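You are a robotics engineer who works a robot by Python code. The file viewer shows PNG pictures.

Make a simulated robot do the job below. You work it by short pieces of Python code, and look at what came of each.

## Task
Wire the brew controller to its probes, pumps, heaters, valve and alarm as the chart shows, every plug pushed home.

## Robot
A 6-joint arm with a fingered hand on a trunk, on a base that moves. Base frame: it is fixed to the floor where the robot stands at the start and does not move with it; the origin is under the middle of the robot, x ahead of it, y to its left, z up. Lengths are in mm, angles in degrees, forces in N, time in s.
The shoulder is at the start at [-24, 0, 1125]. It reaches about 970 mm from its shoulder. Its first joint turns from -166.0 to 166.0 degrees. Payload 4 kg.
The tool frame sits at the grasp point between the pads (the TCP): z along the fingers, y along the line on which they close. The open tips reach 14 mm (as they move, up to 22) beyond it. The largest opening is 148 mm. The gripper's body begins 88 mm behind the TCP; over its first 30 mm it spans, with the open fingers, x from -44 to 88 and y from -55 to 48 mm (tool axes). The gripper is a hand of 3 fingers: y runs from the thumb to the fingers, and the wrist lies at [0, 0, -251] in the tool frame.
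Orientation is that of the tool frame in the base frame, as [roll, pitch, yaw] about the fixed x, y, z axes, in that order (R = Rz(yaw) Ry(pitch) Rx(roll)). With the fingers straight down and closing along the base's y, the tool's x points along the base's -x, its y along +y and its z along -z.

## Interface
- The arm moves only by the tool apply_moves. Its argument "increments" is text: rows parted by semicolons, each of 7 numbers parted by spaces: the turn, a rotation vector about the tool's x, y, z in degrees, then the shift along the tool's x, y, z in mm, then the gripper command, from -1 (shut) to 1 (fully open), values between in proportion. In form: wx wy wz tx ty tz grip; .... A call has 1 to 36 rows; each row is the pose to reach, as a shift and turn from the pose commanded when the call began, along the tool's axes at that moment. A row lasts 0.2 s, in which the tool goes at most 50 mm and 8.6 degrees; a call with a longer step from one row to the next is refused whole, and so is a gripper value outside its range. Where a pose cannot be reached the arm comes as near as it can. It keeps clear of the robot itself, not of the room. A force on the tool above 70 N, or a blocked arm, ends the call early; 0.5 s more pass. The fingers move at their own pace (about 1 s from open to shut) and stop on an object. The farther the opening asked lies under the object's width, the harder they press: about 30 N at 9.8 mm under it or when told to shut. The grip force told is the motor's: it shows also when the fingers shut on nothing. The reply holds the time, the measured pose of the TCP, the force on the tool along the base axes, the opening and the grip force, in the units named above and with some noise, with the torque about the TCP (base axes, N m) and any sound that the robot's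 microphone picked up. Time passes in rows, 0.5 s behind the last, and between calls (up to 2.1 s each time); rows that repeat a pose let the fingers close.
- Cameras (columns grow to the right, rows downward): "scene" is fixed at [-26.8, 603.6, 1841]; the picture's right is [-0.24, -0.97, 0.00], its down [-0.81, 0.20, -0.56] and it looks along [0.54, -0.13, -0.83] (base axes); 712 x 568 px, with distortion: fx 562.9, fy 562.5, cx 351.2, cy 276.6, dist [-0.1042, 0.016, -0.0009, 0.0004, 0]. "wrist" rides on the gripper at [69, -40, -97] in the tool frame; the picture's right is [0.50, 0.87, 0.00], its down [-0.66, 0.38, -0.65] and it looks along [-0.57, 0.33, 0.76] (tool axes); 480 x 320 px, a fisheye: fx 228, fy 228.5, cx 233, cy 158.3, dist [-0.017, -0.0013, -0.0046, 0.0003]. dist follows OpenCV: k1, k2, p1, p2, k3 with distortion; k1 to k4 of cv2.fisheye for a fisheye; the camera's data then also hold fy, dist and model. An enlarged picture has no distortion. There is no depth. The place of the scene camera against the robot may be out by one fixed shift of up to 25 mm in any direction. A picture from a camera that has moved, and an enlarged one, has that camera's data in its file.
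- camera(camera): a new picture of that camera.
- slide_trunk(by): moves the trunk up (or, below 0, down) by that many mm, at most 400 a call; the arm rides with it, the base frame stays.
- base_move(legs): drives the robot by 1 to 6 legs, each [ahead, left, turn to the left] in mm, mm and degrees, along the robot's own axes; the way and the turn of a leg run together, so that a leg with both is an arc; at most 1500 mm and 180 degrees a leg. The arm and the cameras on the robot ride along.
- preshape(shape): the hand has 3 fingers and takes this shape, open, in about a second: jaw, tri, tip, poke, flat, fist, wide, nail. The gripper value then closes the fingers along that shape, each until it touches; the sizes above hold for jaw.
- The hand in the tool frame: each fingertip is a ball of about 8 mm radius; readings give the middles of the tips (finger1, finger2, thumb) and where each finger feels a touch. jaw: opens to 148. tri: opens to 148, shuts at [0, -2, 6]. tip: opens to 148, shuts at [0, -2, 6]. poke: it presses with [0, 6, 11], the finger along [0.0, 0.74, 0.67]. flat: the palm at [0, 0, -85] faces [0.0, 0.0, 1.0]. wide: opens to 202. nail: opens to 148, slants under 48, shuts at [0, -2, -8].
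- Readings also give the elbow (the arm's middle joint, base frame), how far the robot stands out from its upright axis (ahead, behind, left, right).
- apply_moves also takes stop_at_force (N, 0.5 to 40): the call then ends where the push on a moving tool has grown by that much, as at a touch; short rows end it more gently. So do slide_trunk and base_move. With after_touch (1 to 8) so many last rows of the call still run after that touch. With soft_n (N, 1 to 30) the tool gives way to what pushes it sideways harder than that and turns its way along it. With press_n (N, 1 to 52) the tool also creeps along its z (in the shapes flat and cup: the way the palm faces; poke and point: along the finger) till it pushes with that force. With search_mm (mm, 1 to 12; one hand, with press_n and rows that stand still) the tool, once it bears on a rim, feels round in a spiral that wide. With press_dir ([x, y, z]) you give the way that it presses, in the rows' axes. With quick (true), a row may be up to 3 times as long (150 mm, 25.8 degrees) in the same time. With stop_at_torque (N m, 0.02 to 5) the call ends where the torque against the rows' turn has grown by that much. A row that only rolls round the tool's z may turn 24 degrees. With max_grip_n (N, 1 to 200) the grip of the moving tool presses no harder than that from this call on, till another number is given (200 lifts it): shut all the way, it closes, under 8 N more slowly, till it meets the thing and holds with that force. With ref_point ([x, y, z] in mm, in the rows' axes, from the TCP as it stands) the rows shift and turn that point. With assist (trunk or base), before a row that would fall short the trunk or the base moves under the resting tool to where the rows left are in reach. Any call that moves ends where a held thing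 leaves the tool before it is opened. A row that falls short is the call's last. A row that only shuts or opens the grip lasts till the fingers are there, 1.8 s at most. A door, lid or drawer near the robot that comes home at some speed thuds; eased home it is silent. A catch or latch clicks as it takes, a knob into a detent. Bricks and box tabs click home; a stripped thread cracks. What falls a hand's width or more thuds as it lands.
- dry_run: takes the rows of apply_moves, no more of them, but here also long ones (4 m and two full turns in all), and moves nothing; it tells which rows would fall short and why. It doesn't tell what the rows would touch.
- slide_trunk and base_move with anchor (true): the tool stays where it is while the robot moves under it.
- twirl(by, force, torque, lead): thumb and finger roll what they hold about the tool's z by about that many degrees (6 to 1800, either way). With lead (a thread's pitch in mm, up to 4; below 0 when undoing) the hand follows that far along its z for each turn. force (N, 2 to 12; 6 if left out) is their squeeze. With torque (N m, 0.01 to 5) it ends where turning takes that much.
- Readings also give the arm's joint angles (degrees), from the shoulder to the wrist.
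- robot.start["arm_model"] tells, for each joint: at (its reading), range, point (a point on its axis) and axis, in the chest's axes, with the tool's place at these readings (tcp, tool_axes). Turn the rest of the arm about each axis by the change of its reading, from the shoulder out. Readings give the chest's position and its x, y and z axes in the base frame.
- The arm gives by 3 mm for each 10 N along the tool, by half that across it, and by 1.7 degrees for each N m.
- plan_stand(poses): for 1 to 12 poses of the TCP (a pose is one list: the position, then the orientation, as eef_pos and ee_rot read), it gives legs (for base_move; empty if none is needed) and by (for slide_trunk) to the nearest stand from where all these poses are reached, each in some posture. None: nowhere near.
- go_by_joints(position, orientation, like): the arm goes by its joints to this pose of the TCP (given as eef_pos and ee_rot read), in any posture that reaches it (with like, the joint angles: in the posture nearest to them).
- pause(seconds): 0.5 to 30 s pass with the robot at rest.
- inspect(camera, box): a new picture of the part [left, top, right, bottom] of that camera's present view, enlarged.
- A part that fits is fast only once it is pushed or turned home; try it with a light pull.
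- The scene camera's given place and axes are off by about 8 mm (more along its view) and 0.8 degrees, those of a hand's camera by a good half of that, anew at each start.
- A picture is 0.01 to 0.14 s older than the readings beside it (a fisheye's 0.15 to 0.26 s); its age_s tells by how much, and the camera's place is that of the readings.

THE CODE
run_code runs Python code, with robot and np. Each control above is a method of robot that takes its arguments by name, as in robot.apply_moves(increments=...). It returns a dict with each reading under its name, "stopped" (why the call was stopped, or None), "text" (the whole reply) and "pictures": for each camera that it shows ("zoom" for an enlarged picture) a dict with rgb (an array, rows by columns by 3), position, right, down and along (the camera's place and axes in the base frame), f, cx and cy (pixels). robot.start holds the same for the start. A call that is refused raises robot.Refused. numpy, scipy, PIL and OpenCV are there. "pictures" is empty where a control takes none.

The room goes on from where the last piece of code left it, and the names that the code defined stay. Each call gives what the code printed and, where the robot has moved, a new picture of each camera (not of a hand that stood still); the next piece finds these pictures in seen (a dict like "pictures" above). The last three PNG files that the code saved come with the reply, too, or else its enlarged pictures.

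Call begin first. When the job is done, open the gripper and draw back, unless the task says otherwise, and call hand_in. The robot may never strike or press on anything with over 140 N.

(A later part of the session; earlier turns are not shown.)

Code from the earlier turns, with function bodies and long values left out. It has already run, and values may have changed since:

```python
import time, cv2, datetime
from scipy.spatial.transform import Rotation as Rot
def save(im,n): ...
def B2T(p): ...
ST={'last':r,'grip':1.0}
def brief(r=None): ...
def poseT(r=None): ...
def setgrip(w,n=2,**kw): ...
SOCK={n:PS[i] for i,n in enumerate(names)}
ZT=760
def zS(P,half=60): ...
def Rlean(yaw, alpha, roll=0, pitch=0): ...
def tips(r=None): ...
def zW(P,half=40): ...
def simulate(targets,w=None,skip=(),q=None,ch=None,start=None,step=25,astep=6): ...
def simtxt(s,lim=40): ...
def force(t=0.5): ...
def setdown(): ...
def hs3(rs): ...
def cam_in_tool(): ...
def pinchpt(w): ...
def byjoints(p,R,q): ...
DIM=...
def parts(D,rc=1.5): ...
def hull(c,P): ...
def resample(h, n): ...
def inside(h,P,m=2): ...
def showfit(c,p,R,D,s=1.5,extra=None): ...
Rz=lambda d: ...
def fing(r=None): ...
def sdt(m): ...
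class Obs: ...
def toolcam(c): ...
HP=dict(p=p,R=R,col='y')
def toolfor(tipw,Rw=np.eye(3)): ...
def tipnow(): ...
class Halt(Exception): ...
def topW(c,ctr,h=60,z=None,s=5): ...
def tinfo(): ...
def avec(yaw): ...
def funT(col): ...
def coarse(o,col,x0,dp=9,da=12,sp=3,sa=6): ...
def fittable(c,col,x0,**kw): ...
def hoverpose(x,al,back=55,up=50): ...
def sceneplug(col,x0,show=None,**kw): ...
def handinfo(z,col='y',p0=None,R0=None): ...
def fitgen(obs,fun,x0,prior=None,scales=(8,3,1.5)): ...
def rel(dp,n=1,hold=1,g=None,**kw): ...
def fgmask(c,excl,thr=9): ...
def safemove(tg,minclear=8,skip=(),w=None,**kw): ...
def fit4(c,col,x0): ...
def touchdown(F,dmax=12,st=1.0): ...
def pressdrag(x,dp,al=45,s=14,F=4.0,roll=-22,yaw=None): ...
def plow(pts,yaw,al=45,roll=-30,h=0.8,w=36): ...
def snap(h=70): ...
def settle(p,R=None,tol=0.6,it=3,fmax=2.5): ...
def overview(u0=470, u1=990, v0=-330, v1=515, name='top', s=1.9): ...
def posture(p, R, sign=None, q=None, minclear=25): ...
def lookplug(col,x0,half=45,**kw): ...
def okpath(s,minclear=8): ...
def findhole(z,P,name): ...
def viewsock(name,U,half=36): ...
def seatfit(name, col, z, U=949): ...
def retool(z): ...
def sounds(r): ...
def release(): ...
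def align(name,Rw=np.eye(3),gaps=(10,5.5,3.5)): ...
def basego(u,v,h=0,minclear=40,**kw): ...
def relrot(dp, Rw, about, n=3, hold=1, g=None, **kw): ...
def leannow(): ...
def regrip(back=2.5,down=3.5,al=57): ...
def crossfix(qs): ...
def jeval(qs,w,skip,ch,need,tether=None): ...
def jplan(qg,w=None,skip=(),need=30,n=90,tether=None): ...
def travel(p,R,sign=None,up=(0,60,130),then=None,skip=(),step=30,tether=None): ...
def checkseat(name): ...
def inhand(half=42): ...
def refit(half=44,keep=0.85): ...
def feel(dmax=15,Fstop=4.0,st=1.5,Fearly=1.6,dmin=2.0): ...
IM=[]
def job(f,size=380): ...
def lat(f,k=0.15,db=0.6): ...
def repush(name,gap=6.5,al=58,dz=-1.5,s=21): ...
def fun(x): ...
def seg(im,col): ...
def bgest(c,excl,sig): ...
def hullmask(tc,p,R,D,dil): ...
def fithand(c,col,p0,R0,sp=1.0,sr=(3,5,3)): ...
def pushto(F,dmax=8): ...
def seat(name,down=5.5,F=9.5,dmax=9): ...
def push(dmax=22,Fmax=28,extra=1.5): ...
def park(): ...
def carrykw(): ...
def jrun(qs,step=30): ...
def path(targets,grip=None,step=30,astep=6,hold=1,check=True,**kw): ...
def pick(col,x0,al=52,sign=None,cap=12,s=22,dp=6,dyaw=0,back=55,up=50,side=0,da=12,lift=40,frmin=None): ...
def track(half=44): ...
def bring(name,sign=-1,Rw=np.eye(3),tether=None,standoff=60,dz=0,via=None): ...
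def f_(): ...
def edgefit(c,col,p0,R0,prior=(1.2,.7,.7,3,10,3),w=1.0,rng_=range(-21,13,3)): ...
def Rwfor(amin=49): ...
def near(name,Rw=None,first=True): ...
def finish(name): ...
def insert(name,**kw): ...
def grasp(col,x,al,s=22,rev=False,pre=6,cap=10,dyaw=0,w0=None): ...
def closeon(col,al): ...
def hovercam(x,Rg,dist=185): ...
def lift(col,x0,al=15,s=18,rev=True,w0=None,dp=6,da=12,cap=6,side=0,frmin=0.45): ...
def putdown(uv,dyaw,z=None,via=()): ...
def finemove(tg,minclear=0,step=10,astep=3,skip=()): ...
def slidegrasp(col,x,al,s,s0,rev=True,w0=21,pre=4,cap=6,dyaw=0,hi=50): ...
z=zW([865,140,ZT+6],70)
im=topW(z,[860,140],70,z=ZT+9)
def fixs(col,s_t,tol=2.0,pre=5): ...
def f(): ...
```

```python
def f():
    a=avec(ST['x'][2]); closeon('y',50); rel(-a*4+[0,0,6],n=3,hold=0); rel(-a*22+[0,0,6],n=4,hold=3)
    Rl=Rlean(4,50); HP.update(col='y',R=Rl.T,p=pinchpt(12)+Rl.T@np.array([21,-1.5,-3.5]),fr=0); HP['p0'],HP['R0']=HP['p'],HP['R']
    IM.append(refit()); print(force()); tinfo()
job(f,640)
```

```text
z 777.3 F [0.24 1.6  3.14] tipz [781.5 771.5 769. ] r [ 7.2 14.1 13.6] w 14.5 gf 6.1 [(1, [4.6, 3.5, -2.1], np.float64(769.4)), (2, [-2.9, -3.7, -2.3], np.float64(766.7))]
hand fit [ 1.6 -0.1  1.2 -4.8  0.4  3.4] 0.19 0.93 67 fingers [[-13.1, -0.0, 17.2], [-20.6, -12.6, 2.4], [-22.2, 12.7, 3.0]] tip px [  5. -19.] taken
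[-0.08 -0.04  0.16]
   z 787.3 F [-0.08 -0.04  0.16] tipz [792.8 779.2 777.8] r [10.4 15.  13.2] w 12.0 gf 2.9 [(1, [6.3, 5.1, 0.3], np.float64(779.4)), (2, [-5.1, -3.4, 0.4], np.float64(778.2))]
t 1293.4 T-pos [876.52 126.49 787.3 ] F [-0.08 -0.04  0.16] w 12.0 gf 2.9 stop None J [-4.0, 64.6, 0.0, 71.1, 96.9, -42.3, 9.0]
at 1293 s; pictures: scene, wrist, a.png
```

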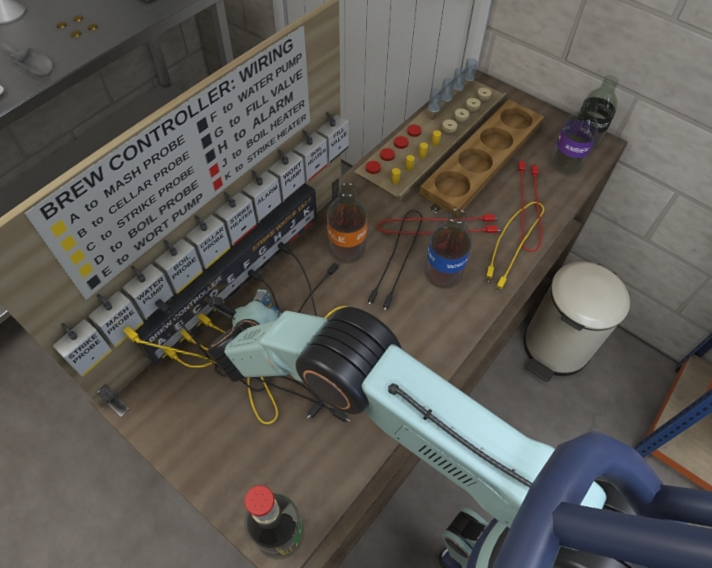

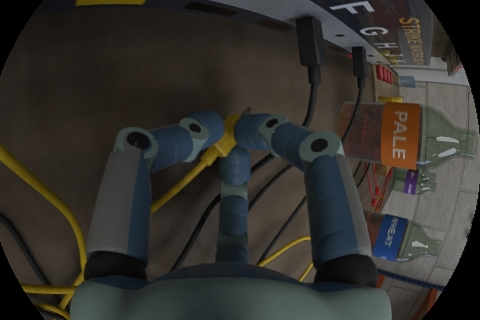

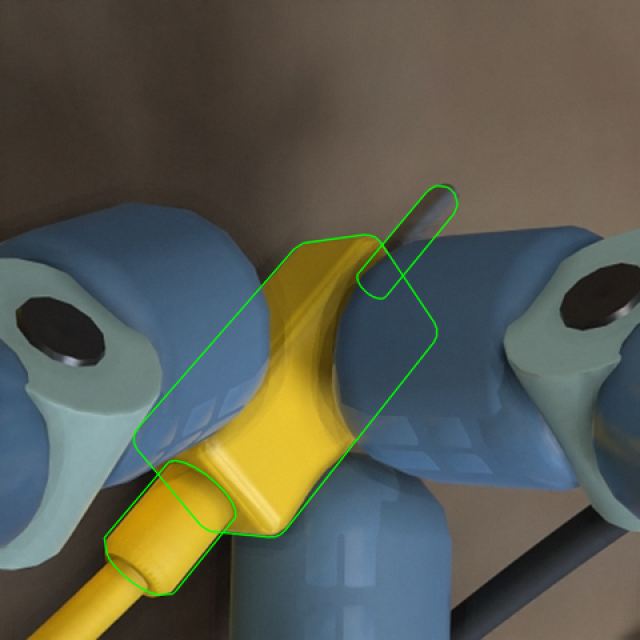

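```python
def f():
    a=avec(-66); rel(-a*8+[-6,0,30],n=4,hold=3,max_grip_n=12); print(ST['last']['grip_width'])
    p,R=poseT(); ST['carry']=True
    try:
        safemove([(np.array([835,115,825.]),R),(np.array([795,50,818.]),R)],step=15,astep=4); print(force(),ST['last']['grip_width'])
        safemove([(np.array([768,-30,815.]),Rz(-25)@R)],step=15,astep=4); print(force(),ST['last']['grip_width'])
    finally: ST['carry']=False
    IM.append(track())
job(f,500)
```

```text
12.0
[-0.02  0.05 -0.07] 10.2
[ 0.19  0.73 -0.46] 10.6
track [ 0.7 -0.6  0.2 -0.   4.5  1.7] 0.49 0.81 taken
t 1305.6 T-pos [770.27 -31.02 813.1 ] F [0.31 0.32 0.04] w 10.6 gf 5.2 stop None J [8.2, 58.4, 0.0, 80.6, 104.4, -47.8, 14.9]
at 1306 s; pictures: scene, wrist, a.png
```

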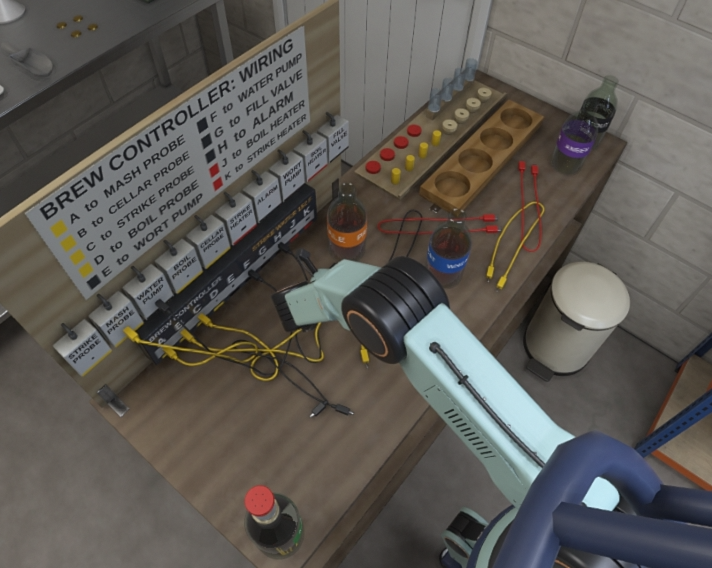

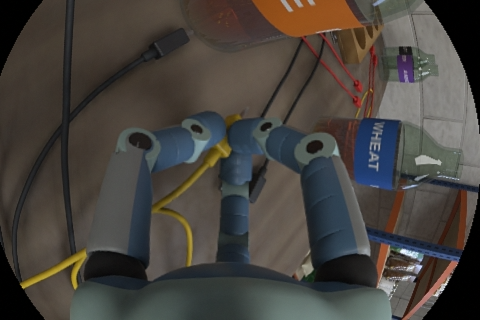

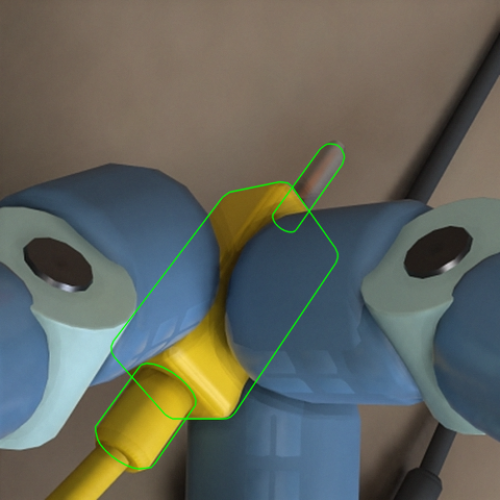

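```python
def f():
    p,R=poseT(); ST['carry']=True
    try: safemove([(np.array([755,-95,818.]),Rz(-5)@R)],step=15,astep=4); print(force(),ST['last']['grip_width'])
    finally: ST['carry']=False
    IM.append(track()); z=zS([770,220,ZT],75); IM.append(np.clip(z['rgb'][:,70:641]*1.4,0,255).astype(np.uint8))
job(f,800)
```

```text
[0.   0.56 0.16] 10.7
track [-0.3 -0.4  0.  -0.4 -0.4 -0.9] 0.34 0.83 taken
t 1309.8 T-pos [752.91 -93.92 817.  ] F [-0.38  0.5  -0.27] w 10.7 gf 5.2 stop None J [14.0, 59.2, 0.0, 77.9, 105.8, -47.3, 12.2]
at 1310 s; pictures: scene, wrist, a.png
```

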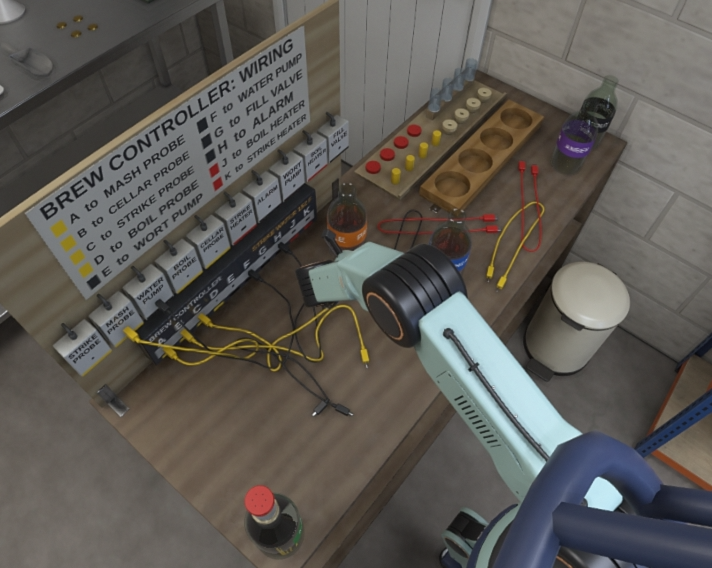

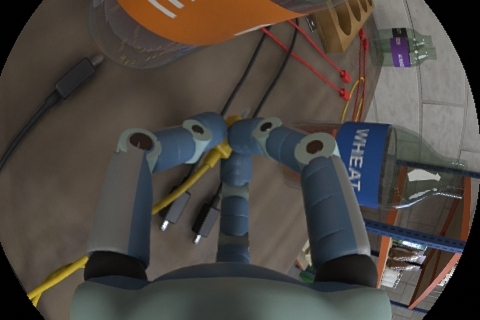

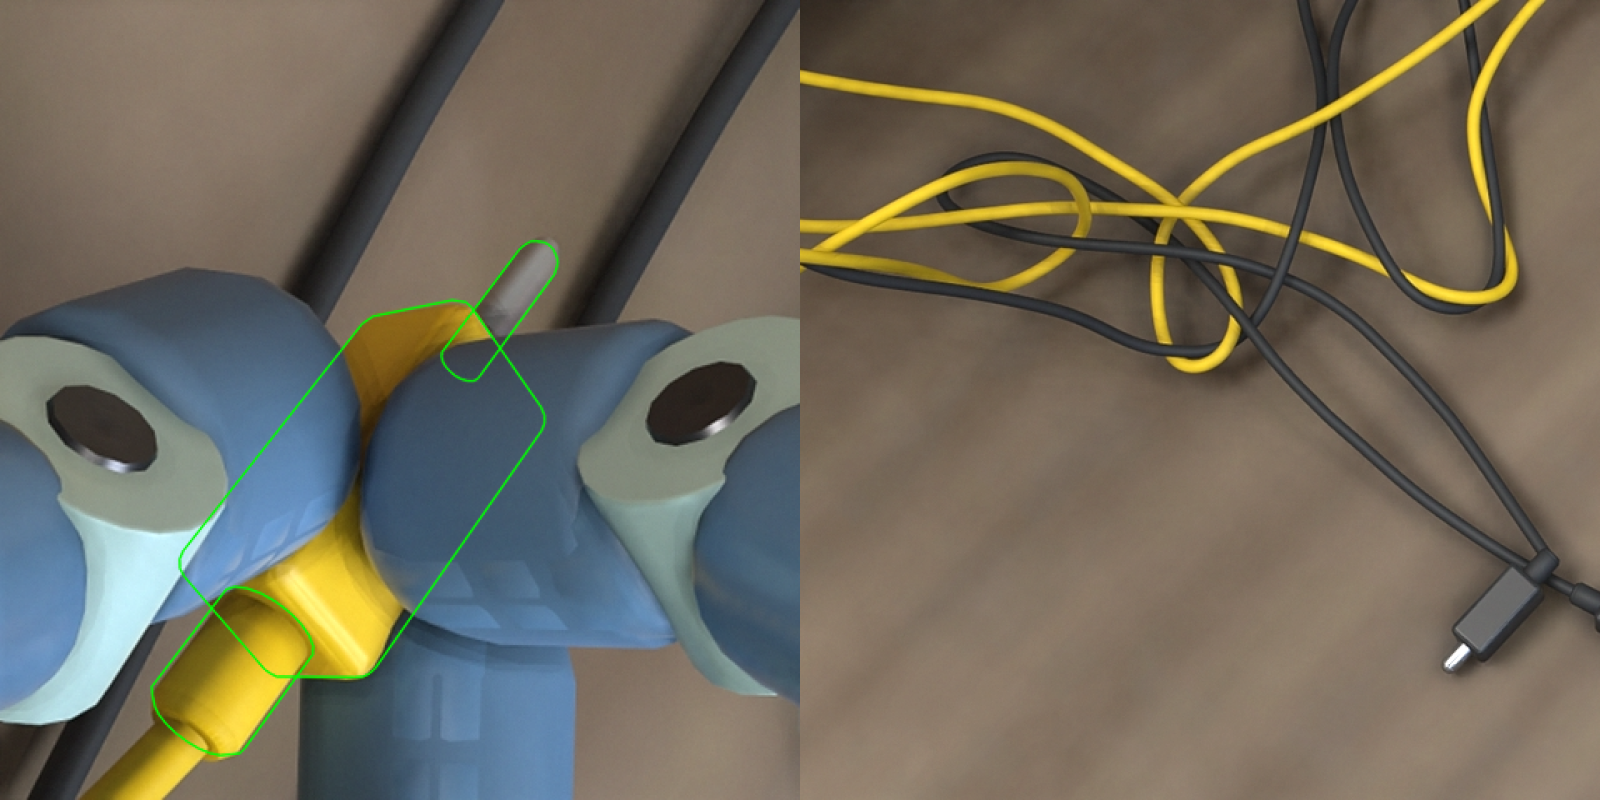

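```python
def carry(tg,step=20,astep=5,minclear=8):
    ST['carry']=True
    try:
        s=simulate(tg,step=step,astep=astep); print(simtxt(s)); bad={k:round(float(v)) for k,v in s['clear'].items() if v<minclear}
        if bad or s['err']>3 or s['jump']>25 or s['marg']<3: raise Halt('refused')
        path(tg,step=step,astep=astep); print('cable force',force(),ST['last']['grip_width'])
    finally: ST['carry']=False
def Ryaw(y): return Rz(y)@HP['R'].T
def f():
    carry([(np.array([740,-30,900.]),Ryaw(-75)),(np.array([705,110,985.]),Ryaw(-45)),(np.array([720,280,1000.]),Ryaw(-15)),(np.array([790,400,985.]),Ryaw(0))])
    bring('STRIKE PROBE',sign=None); near('STRIKE PROBE')
job(f,500)
```

```text
q [-19.  27.   0. 117.  30. -29.  47.] err 0.0 jump 5 marg 14 clear {}
cable force [-0.   -0.09 -0.35] 10.9
cable force [ 0.1  -0.33 -0.3 ]
track [ 1.8  0.6  0.   2.3 -0.4  1.8] 0.48 0.69 taken
lean in hand 54, nose up 0
J [-22.   40.8   0.   88.8  64.3 -21.3  11.8]
hole [949.   455.31 968.35] size [4.62 4.5 ] tip [937.17 454.31 966.39] tip-hole [-11.83  -1.    -1.96]
hole [949.   454.48 967.34] size [4.62 4.5 ] tip [942.83 454.16 967.49] tip-hole [-6.17 -0.33  0.15]
hole [949.   456.63 966.63] size [3.12 4.38] tip [944.94 455.44 967.89] tip-hole [-4.06 -1.19  1.26]
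t 1345.4 T-pos [905.67 457.15 979.1 ] F [-0.6  -0.4  -0.29] w 10.1 gf 5.1 stop None J [-21.8, 41.5, 0.0, 86.8, 67.0, -20.6, 8.6]
at 1345 s; pictures: scene, wrist, a.png
```

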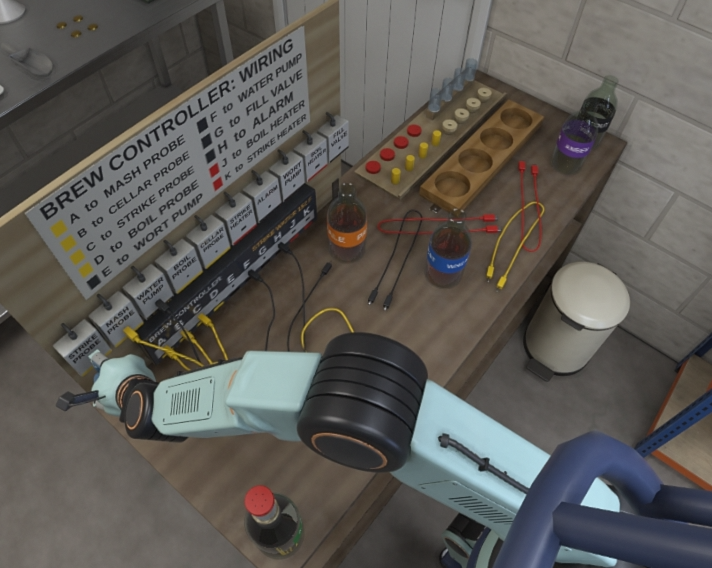

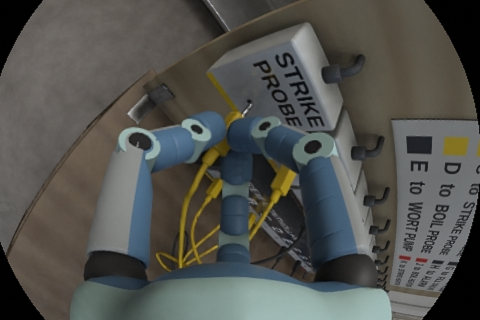

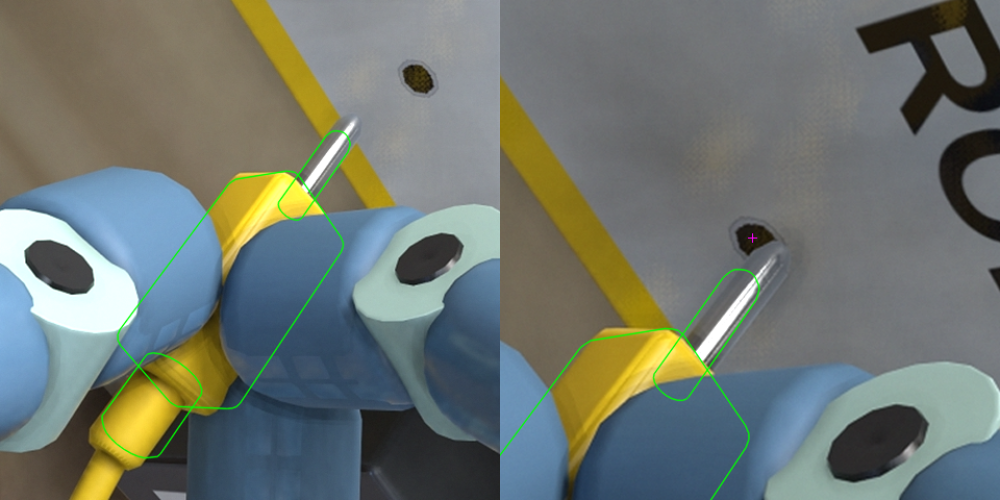

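```python
print(DIM)
rel([-12,0,-6],n=3,hold=3); force(); z=inhand(44); ST['z']=z
save(np.hstack([showfit(toolcam(z),HP['p'],HP['R'],DIM['y'],s=1.5)]),'a')
```

```text
{'y': {'L': 28, 'W': 13, 'H': 12, 'Lr': 9.6, 'Dr': 7.8, 'Lp': 14, 'Dp': 3.5}, 'k': {'L': 28, 'W': 13, 'H': 12, 'Lr': 9.6, 'Dr': 7.8, 'Lp': 9.7, 'Dp': 5.3}, 'r': {'L': 28, 'W': 19, 'H': 12, 'Lr': 10, 'Dr': 7.5, 'Lp': 10, 'Dp': 12, 'Hp': 4.5}}
at 1347 s; pictures: scene, wrist, a.png
```

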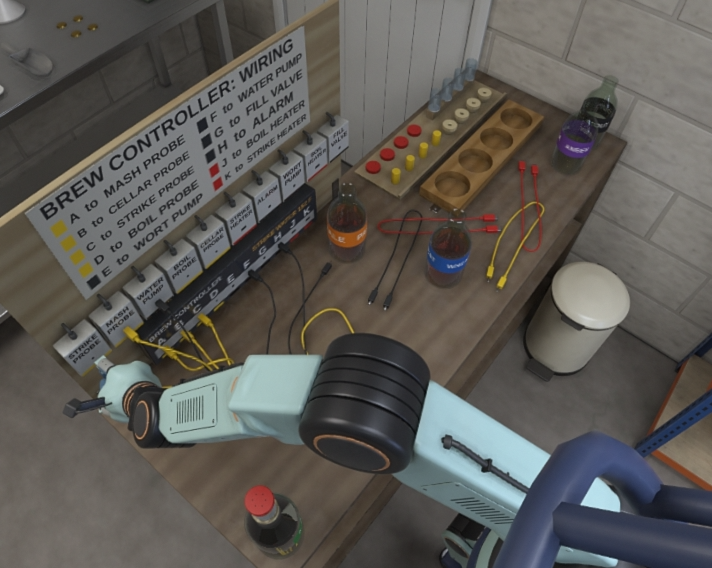

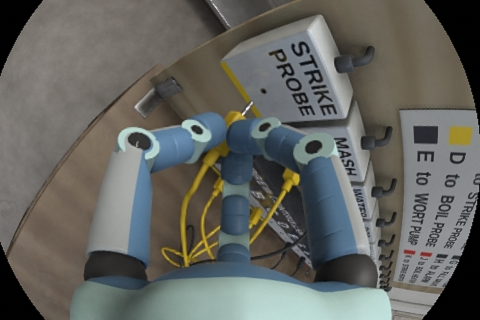

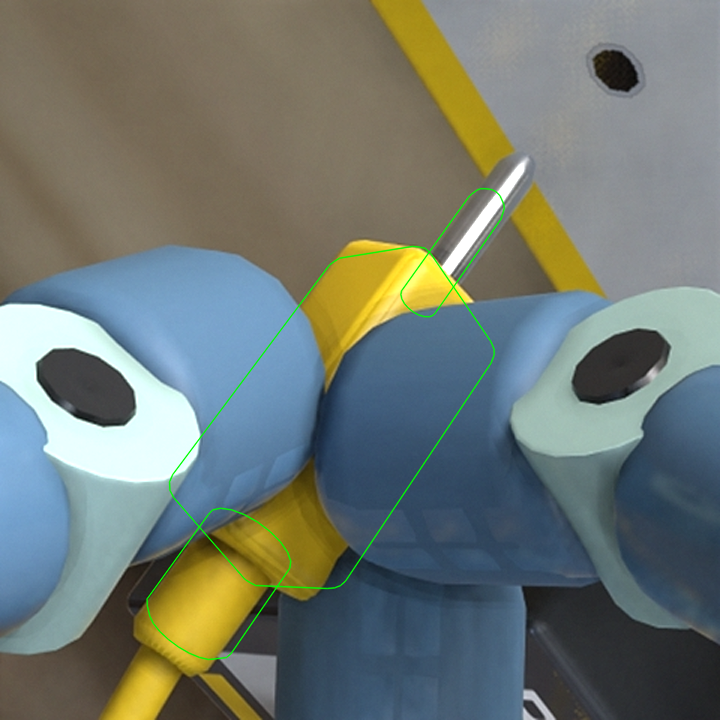

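```python
z=ST['z']; ims=[]; res=[]
for pt in (-24,-18,-12,-6):
    ctr=np.array([-21.,0,3.5]); R0=HP['R']@Rot.from_euler('y',pt,degrees=True).as_matrix(); p0=HP['p']+HP['R']@ctr-R0@ctr
    p,R,x,s0,s1=edgefit(z,'y',p0,R0,prior=(2,1,1.2,5,10,4),rng_=range(-3,4,3)); t=np.array(ST['last']['fingertips'])
    print(pt,x.round(1),round(s1,3),'lean',np.degrees(np.arcsin(R[2,0])).round(1),((t-p)@R).round(1).tolist()); ims.append(showfit(toolcam(z),p,R,DIM['y'],s=1)); res.append((s1,p,R))
save(np.hstack(ims),'a')
```

```text
-24 [-1.5 -0.   0.1 -1.1 10.5  7.1] 0.774 lean 40.6 [[-15.5, 0.5, 14.4], [-22.7, -11.7, 4.5], [-20.8, 12.3, 5.9]]
-18 [-1.2  0.1 -0.9 -1.9  7.1  3.6] 0.703 lean 43.4 [[-16.5, 0.6, 15.4], [-22.5, -12.0, 5.2], [-22.1, 12.1, 6.7]]
-12 [-0.5 -0.1 -0.2 -1.9  3.9  3.3] 0.718 lean 46.2 [[-17.6, 0.9, 14.8], [-23.1, -11.7, 4.3], [-22.8, 12.3, 5.7]]
-6 [-0.8 -0.  -0.4 -1.8 -1.7  3.5] 0.748 lean 46.6 [[-17.3, 0.9, 14.9], [-22.8, -11.8, 4.5], [-22.4, 12.3, 5.7]]
at 1347 s; pictures: a.png
```

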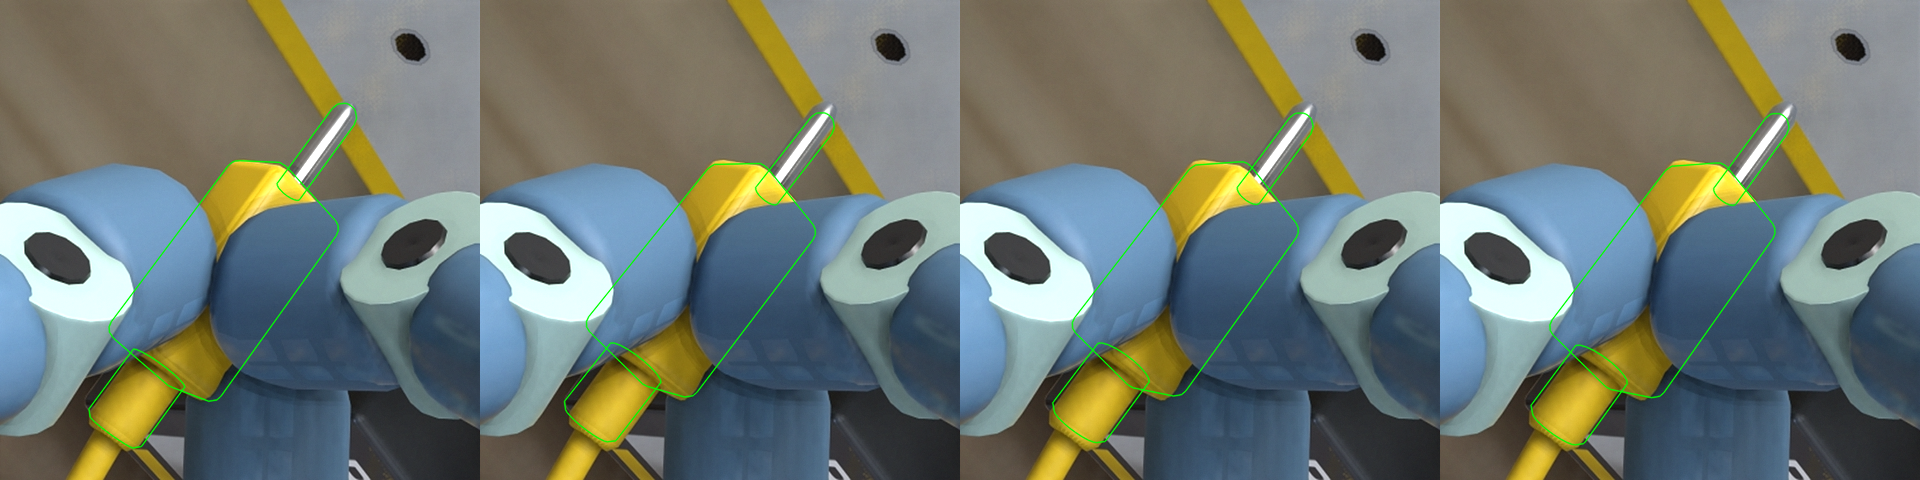

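```python
HP.update(p=res[0][1],R=res[0][2])
def track(half=44,good=0.78):
    force(); z=inhand(half); col=HP['col']; p,R,x,s0,s1=edgefit(z,col,HP['p'],HP['R']); best=(s1,p,R,x)
    if s1<good:
        for pt in (-26,-19,-12,-5,8):
            ctr=np.array([-21.,0,3.5]); R0=HP['R']@Rot.from_euler('y',pt,degrees=True).as_matrix(); p0=HP['p']+HP['R']@ctr-R0@ctr
            p,R,x,_,s=edgefit(z,col,p0,R0,prior=(2,1,1.2,5,10,4),rng_=range(-3,4,3))
            if s>best[0]+0.015: best=(s,p,R,x+[0,0,0,0,pt,0])
    s1,p,R,x=best; take=s1>s0+0.04
    print('track',x.round(1),round(s0,2),round(s1,2),'taken' if take else 'kept','lean %.0f'%np.degrees(np.arcsin(R[2,0])))
    if take: HP.update(p=p,R=R)
    return showfit(toolcam(z),HP['p'],HP['R'],DIM[col],s=1)
def f():
    S=SOCK['STRIKE PROBE']; pp,Rt=toolfor(S-[20,0,0],Rwfor()); safemove([(pp,Rt)],step=8,astep=2,minclear=0); IM.append(track())
    near('STRIKE PROBE',first=False)
job(f,600)
```

```text
lean in hand 41, nose up 6
track [-0.   0.1 -0.2 -0.2 -1.6 -0.2] 0.59 0.75 taken lean 39
lean in hand 39, nose up 6
J [-22.4  42.3   0.   79.9 110.1 -21.9 -27.4]
hole [949.   454.76 967.36] size [4.5  4.25] tip [937.34 454.34 966.9 ] tip-hole [-11.66  -0.42  -0.46]
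HALT stopped in row 3: the held thing left the tool; the commanded pose is now the measured one
t 1353.2 T-pos [903.99 456.92 976.8 ] F [-0.76 -0.68  0.6 ] w 0.2 gf 4.5 stop stopped in row 3: the held thing left the tool; the commanded pose is now the measured one J [-22.3, 42.7, 0.0, 79.0, 111.2, -21.9, -28.5]
at 1353 s; pictures: scene, wrist, a.png
```

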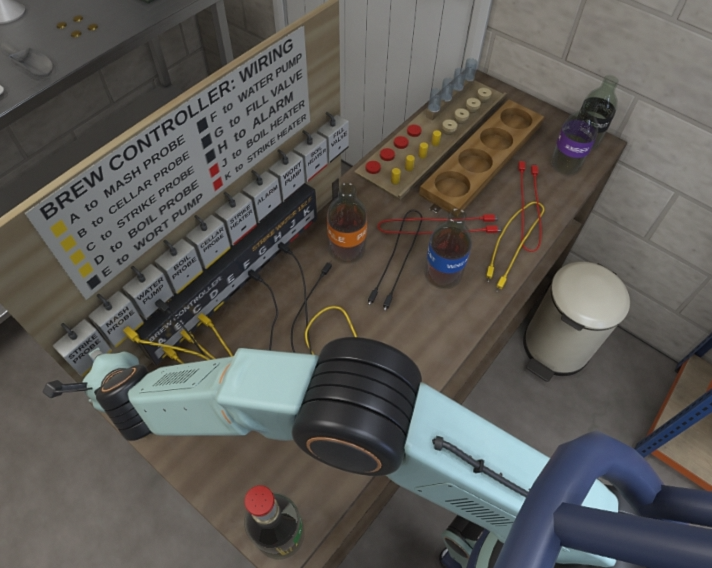

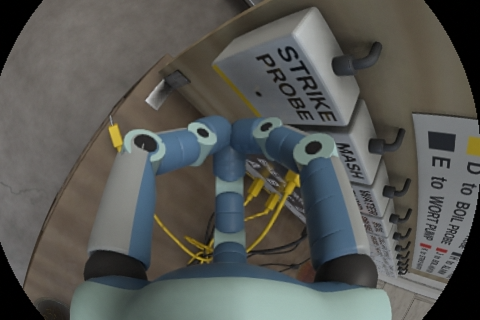

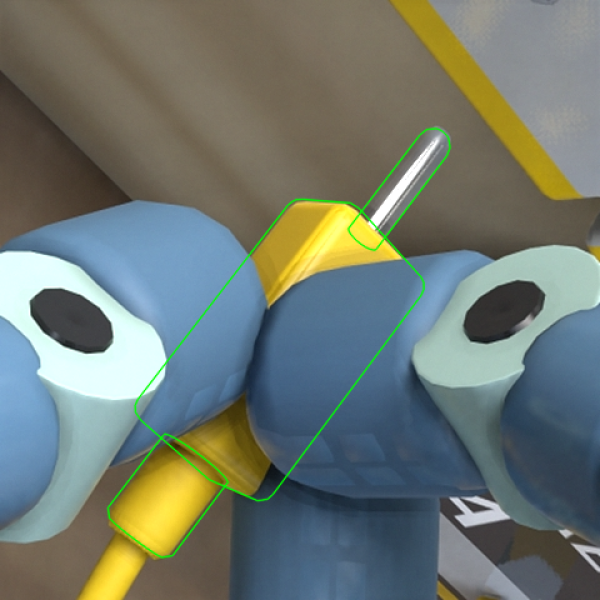

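```python
print(ST['last'].get('heard'), ST['last']['text'][-400:])
def f():
    rel([-60,0,10],n=3,hold=1); setgrip(70); park(); overview(u0=520,v0=0,v1=560,s=2.3)
job(f)
```

```text
thud turn about the tool's z of: [200.0, -140.0]
trunk travel left (down, up): [-275.0, 42.0]
robot x, y, heading: [6.1, 305.2, 37.3]
stands out: [737.0, 278.0, 336.0, 260.0]
chest position: [-36.1, 275.8, 1130.2]
chest axes: [[0.7872, 0.6025, -0.132], [-0.6078, 0.7941, 0.0], [0.1048, 0.0802, 0.9913]]
heard: thud
stopped in row 3: the held thing left the tool; the commanded pose is now the measured one
t 1360.9 T-pos [ 642.22 -141.34 1128.8 ] F [ 0.36 -0.02  0.3 ] w 69.0 gf 0.0 stop None J [51.1, 11.2, 0.0, 119.4, -66.9, -32.3, 112.2]
at 1361 s; pictures: scene, wrist, top.png
```

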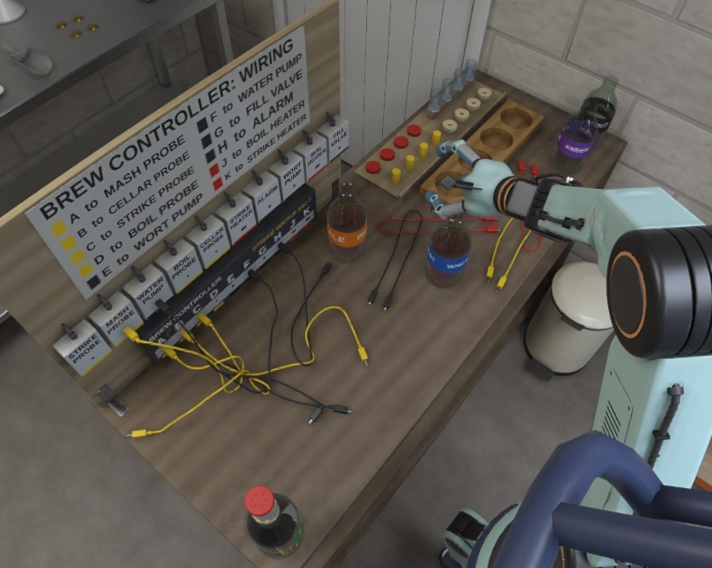

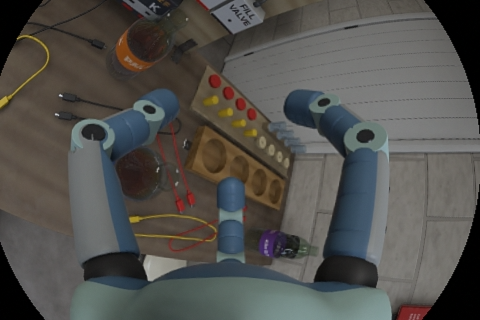

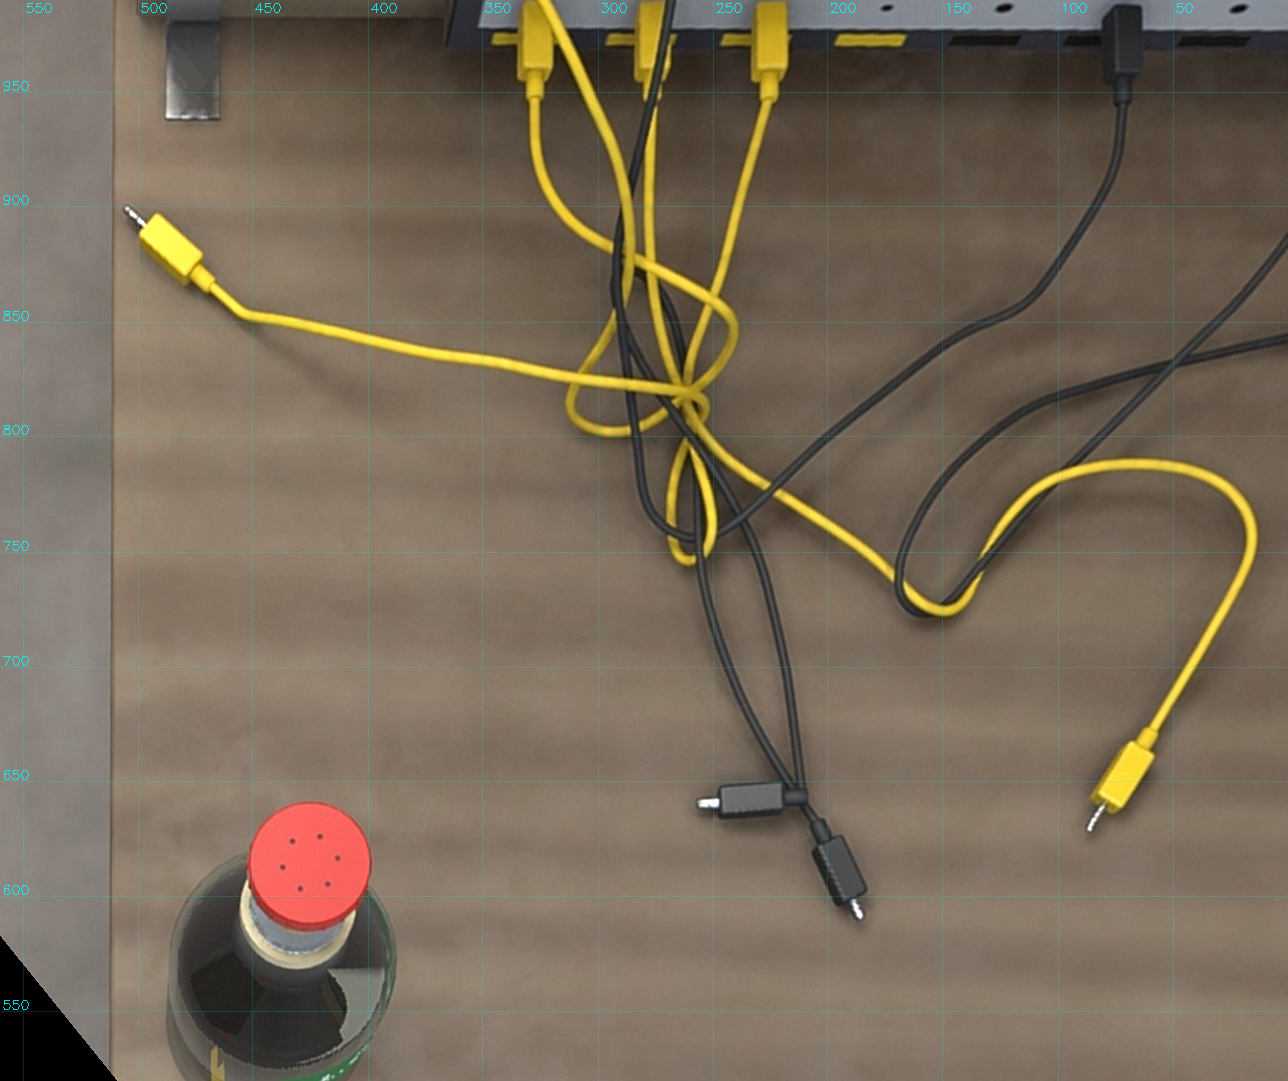

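```python
xy1=sceneplug('y',[890,495,45],dp=8,da=15)
def f():
    pick('y',xy1,sign=None,cap=9,s=21); tinfo()
    bring('STRIKE PROBE',sign=None); tinfo(); near('STRIKE PROBE'); tinfo()
job(f,480)
```

```text
scene fit [890.55 496.02  47.56] 0.35 1.0 123
wrist fit [875.31 478.07  66.85] 22.09 0.19 124
HALT poor fit
t 1367.2 T-pos [838.03 440.32 833.2 ] F [ 0.57 -1.12  1.56] w 70.1 gf 0.1 stop None J [-5.5, 53.2, 0.0, 91.6, -65.1, -34.4, 91.2]
at 1367 s; pictures: scene, wrist, a.png
```

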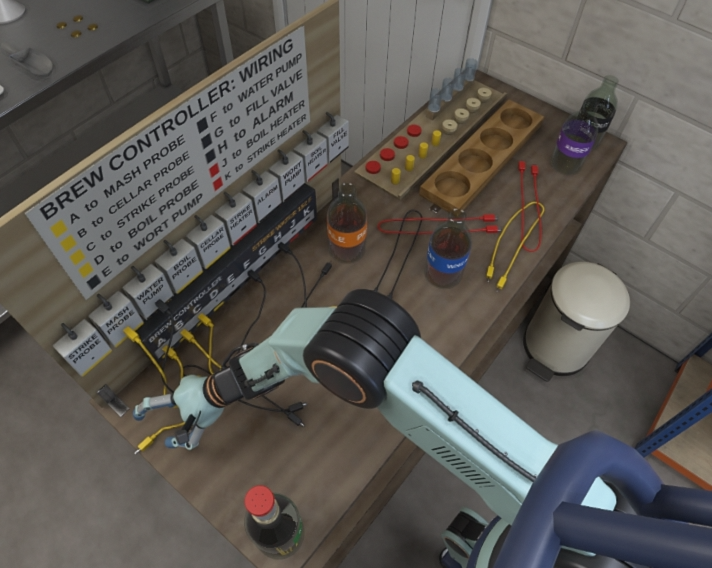

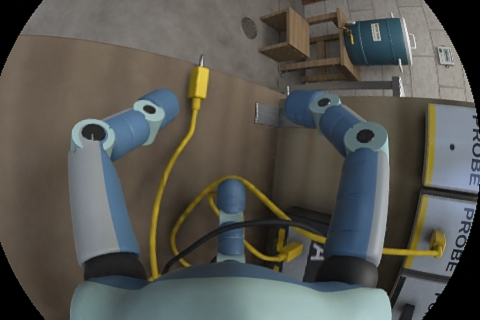

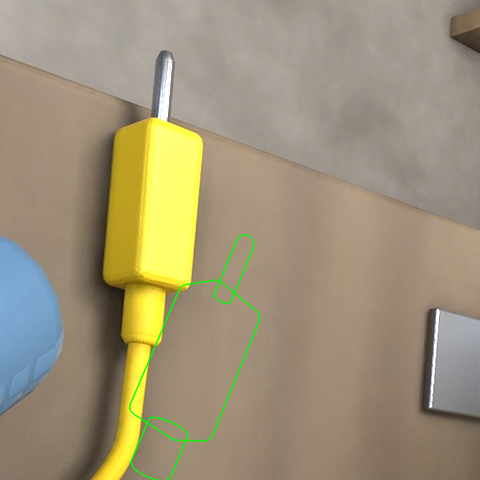

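```python
print(force()); tinfo(); print(tips())
z=zS([860,340,830],95); w=robot.camera(camera='wrist')['pictures']['wrist']['rgb']
save(np.hstack([np.clip(cv2.resize(z['rgb'],(1000,800))*1.4,0,255).astype(np.uint8),cv2.resize(w[:,40:440],(1000,800),interpolation=cv2.INTER_CUBIC)]),'a')
```

```text
[ 0.08 -1.42  1.84]
   z 833.2 F [ 0.08 -1.42  1.84] tipz [863.2 812.5 811.9] r [42.6 42.7 43.1] w 69.6 gf 0.0 []
[[858.6  463.1  863.24]
 [858.9  408.84 812.48]
 [805.12 459.33 811.89]]
at 1368 s; pictures: scene, wrist, a.png
```

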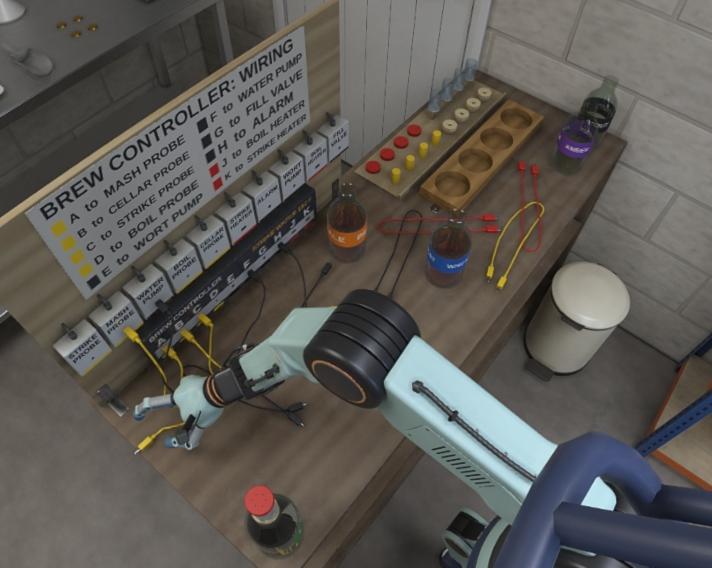

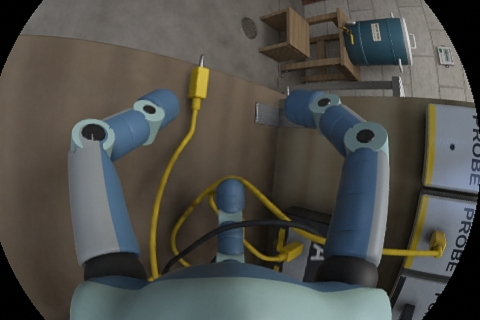

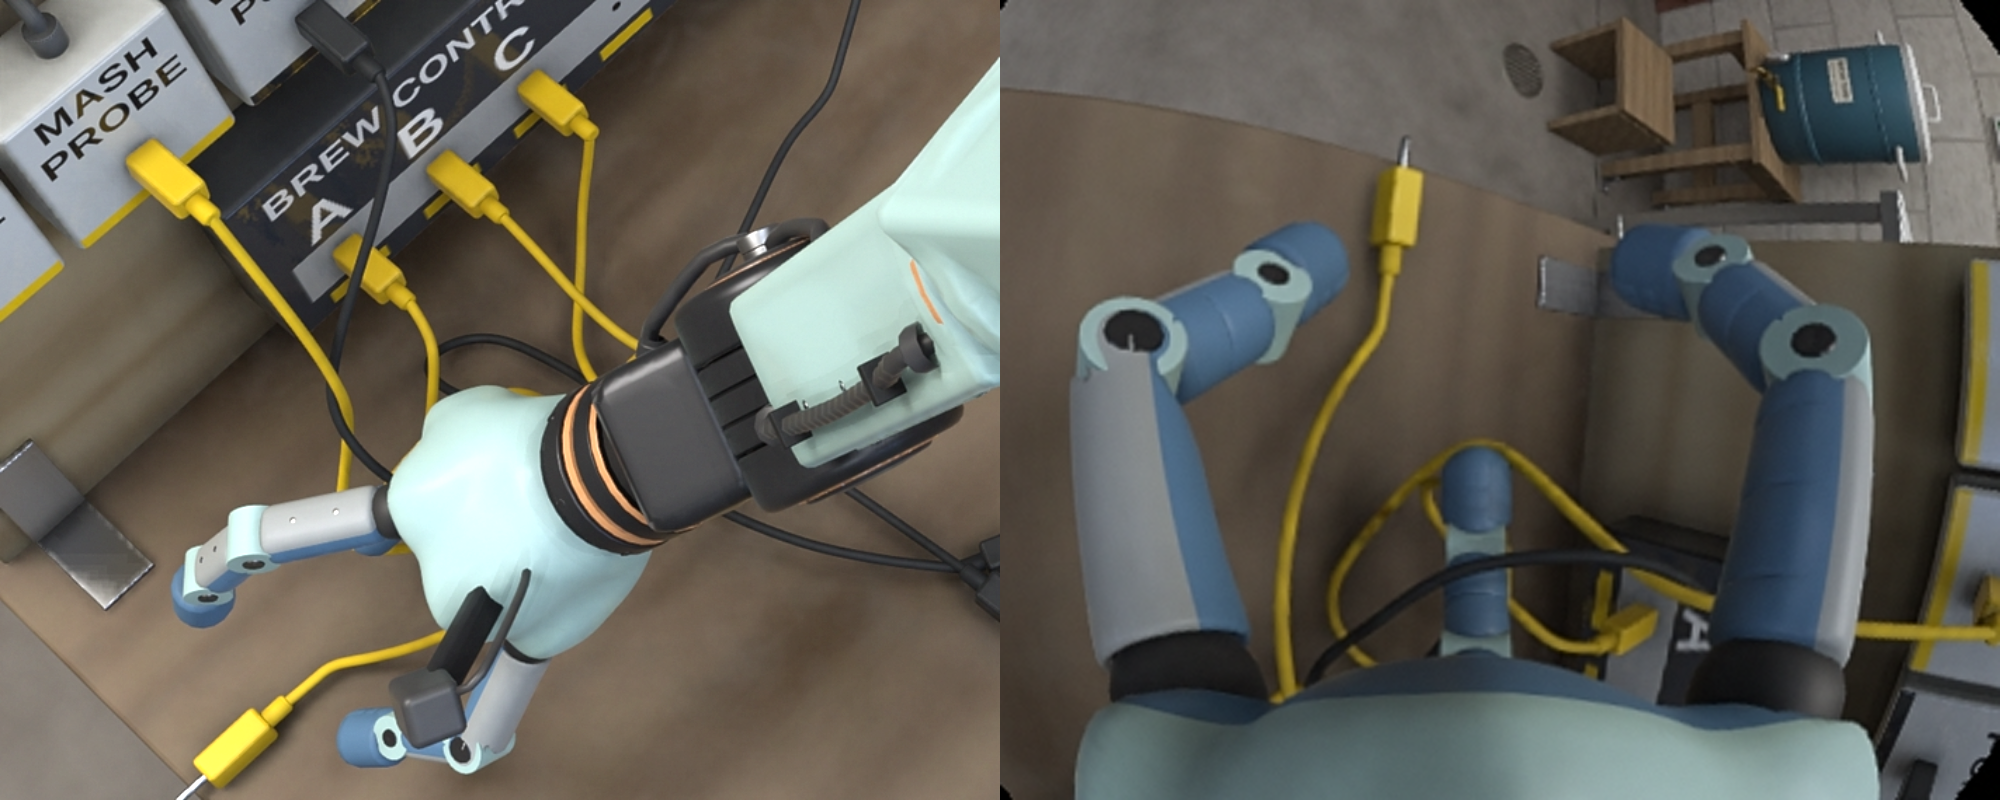

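```python
def f():
    a=avec(35)
    for k in range(4):
        rel(-a*28+[0,0,4],n=3,hold=2); print(force())
    IM.append(robot.camera(camera='wrist')['pictures']['wrist']['rgb'][:,80:400])
job(f,500)
```

```text
[ 0.64 -0.46  1.32]
[ 0.16 -0.21  0.31]
[ 0.35 -0.12 -0.22]
[ 1.   -0.42  0.93]
t 1374.4 T-pos [749.81 377.85 848.9 ] F [ 1.   -0.42  0.93] w 69.6 gf 0.0 stop None J [1.3, 44.6, 0.0, 112.3, -59.8, -43.1, 76.7]
at 1374 s; pictures: scene, wrist, a.png
```

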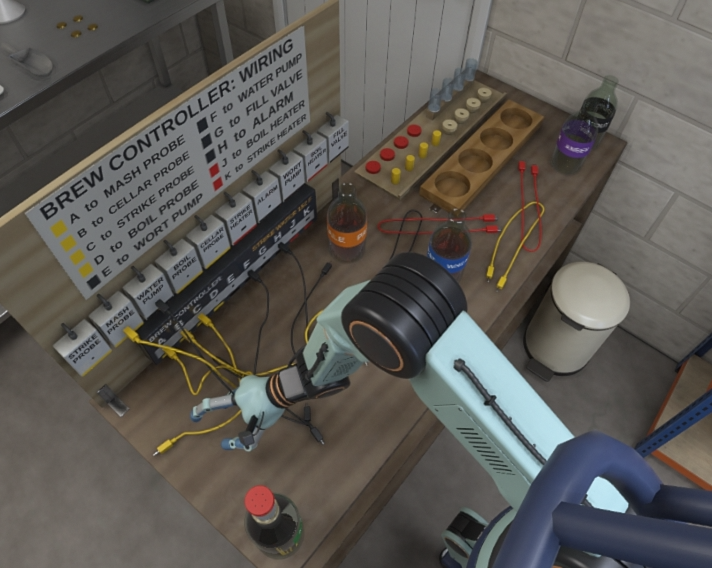

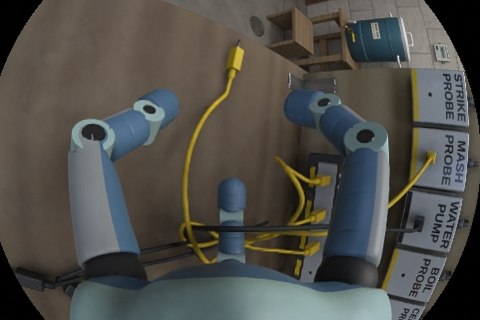

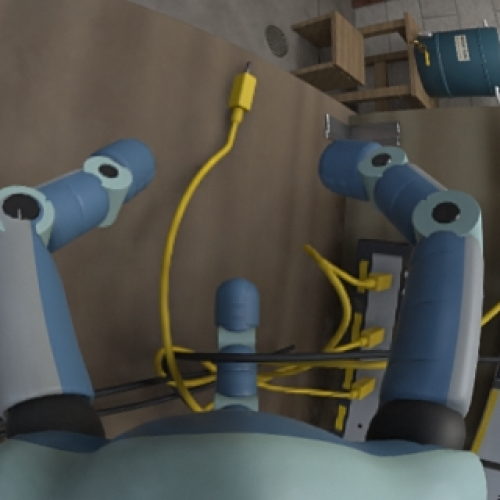

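```python
def f():
    rel([15,-5,0],n=2,hold=1); setgrip(146,5); print(force()); IM.append(robot.camera(camera='wrist')['pictures']['wrist']['rgb'][:,80:400])
    for k in range(3):
        rel([-8,-26,6],n=3,hold=2); print(force())
    IM.append(robot.camera(camera='wrist')['pictures']['wrist']['rgb'][:,80:400])
job(f,500)
```

```text
[ 0.05 -0.2  -0.33]
[-0.2   0.14  0.38]
[-0.07 -0.02  0.06]
[-0.05 -0.07 -0.04]
t 1383.3 T-pos [740.45 294.56 866.2 ] F [-0.05 -0.07 -0.04] w 145.3 gf 0.0 stop None J [11.7, 42.2, 0.0, 113.3, -72.2, -46.4, 80.9]
at 1383 s; pictures: scene, wrist, a.png
```

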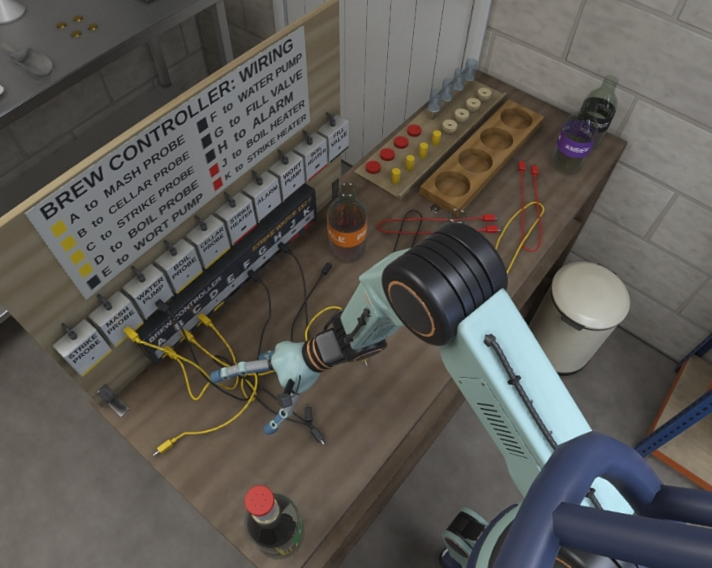

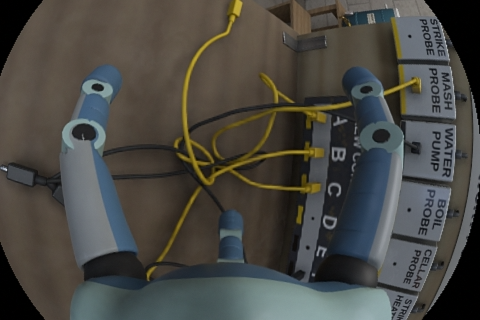

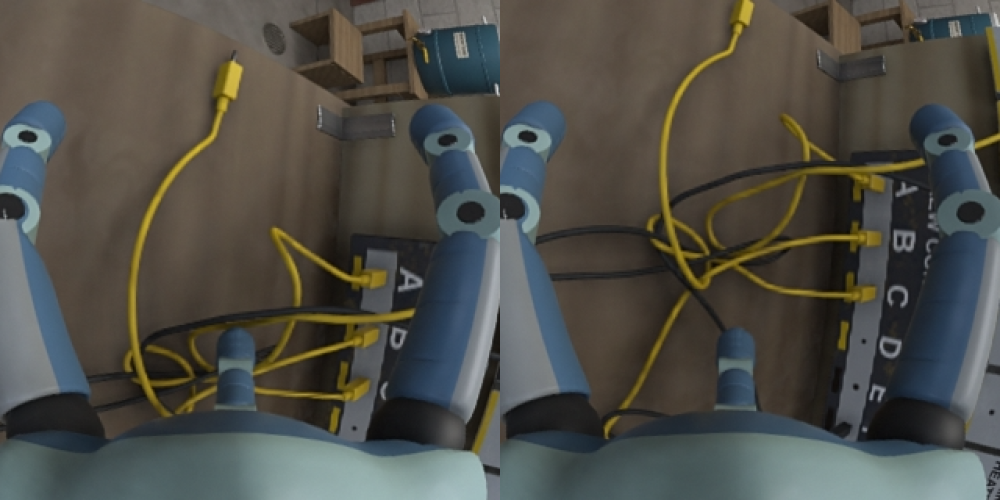

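```python
def f():
    rel([-50,-30,60],n=4,hold=1); setgrip(40); park(); overview(u0=520,v0=-100,v1=560,s=2.3)
job(f)
```

```text
t 1390.9 T-pos [ 644.13 -142.29 1133.  ] F [-0.64 -0.52 -0.7 ] w 40.0 gf 0.1 stop None J [51.1, 11.3, 0.0, 118.8, -67.7, -32.2, 113.3]
at 1391 s; pictures: scene, wrist, top.png
```

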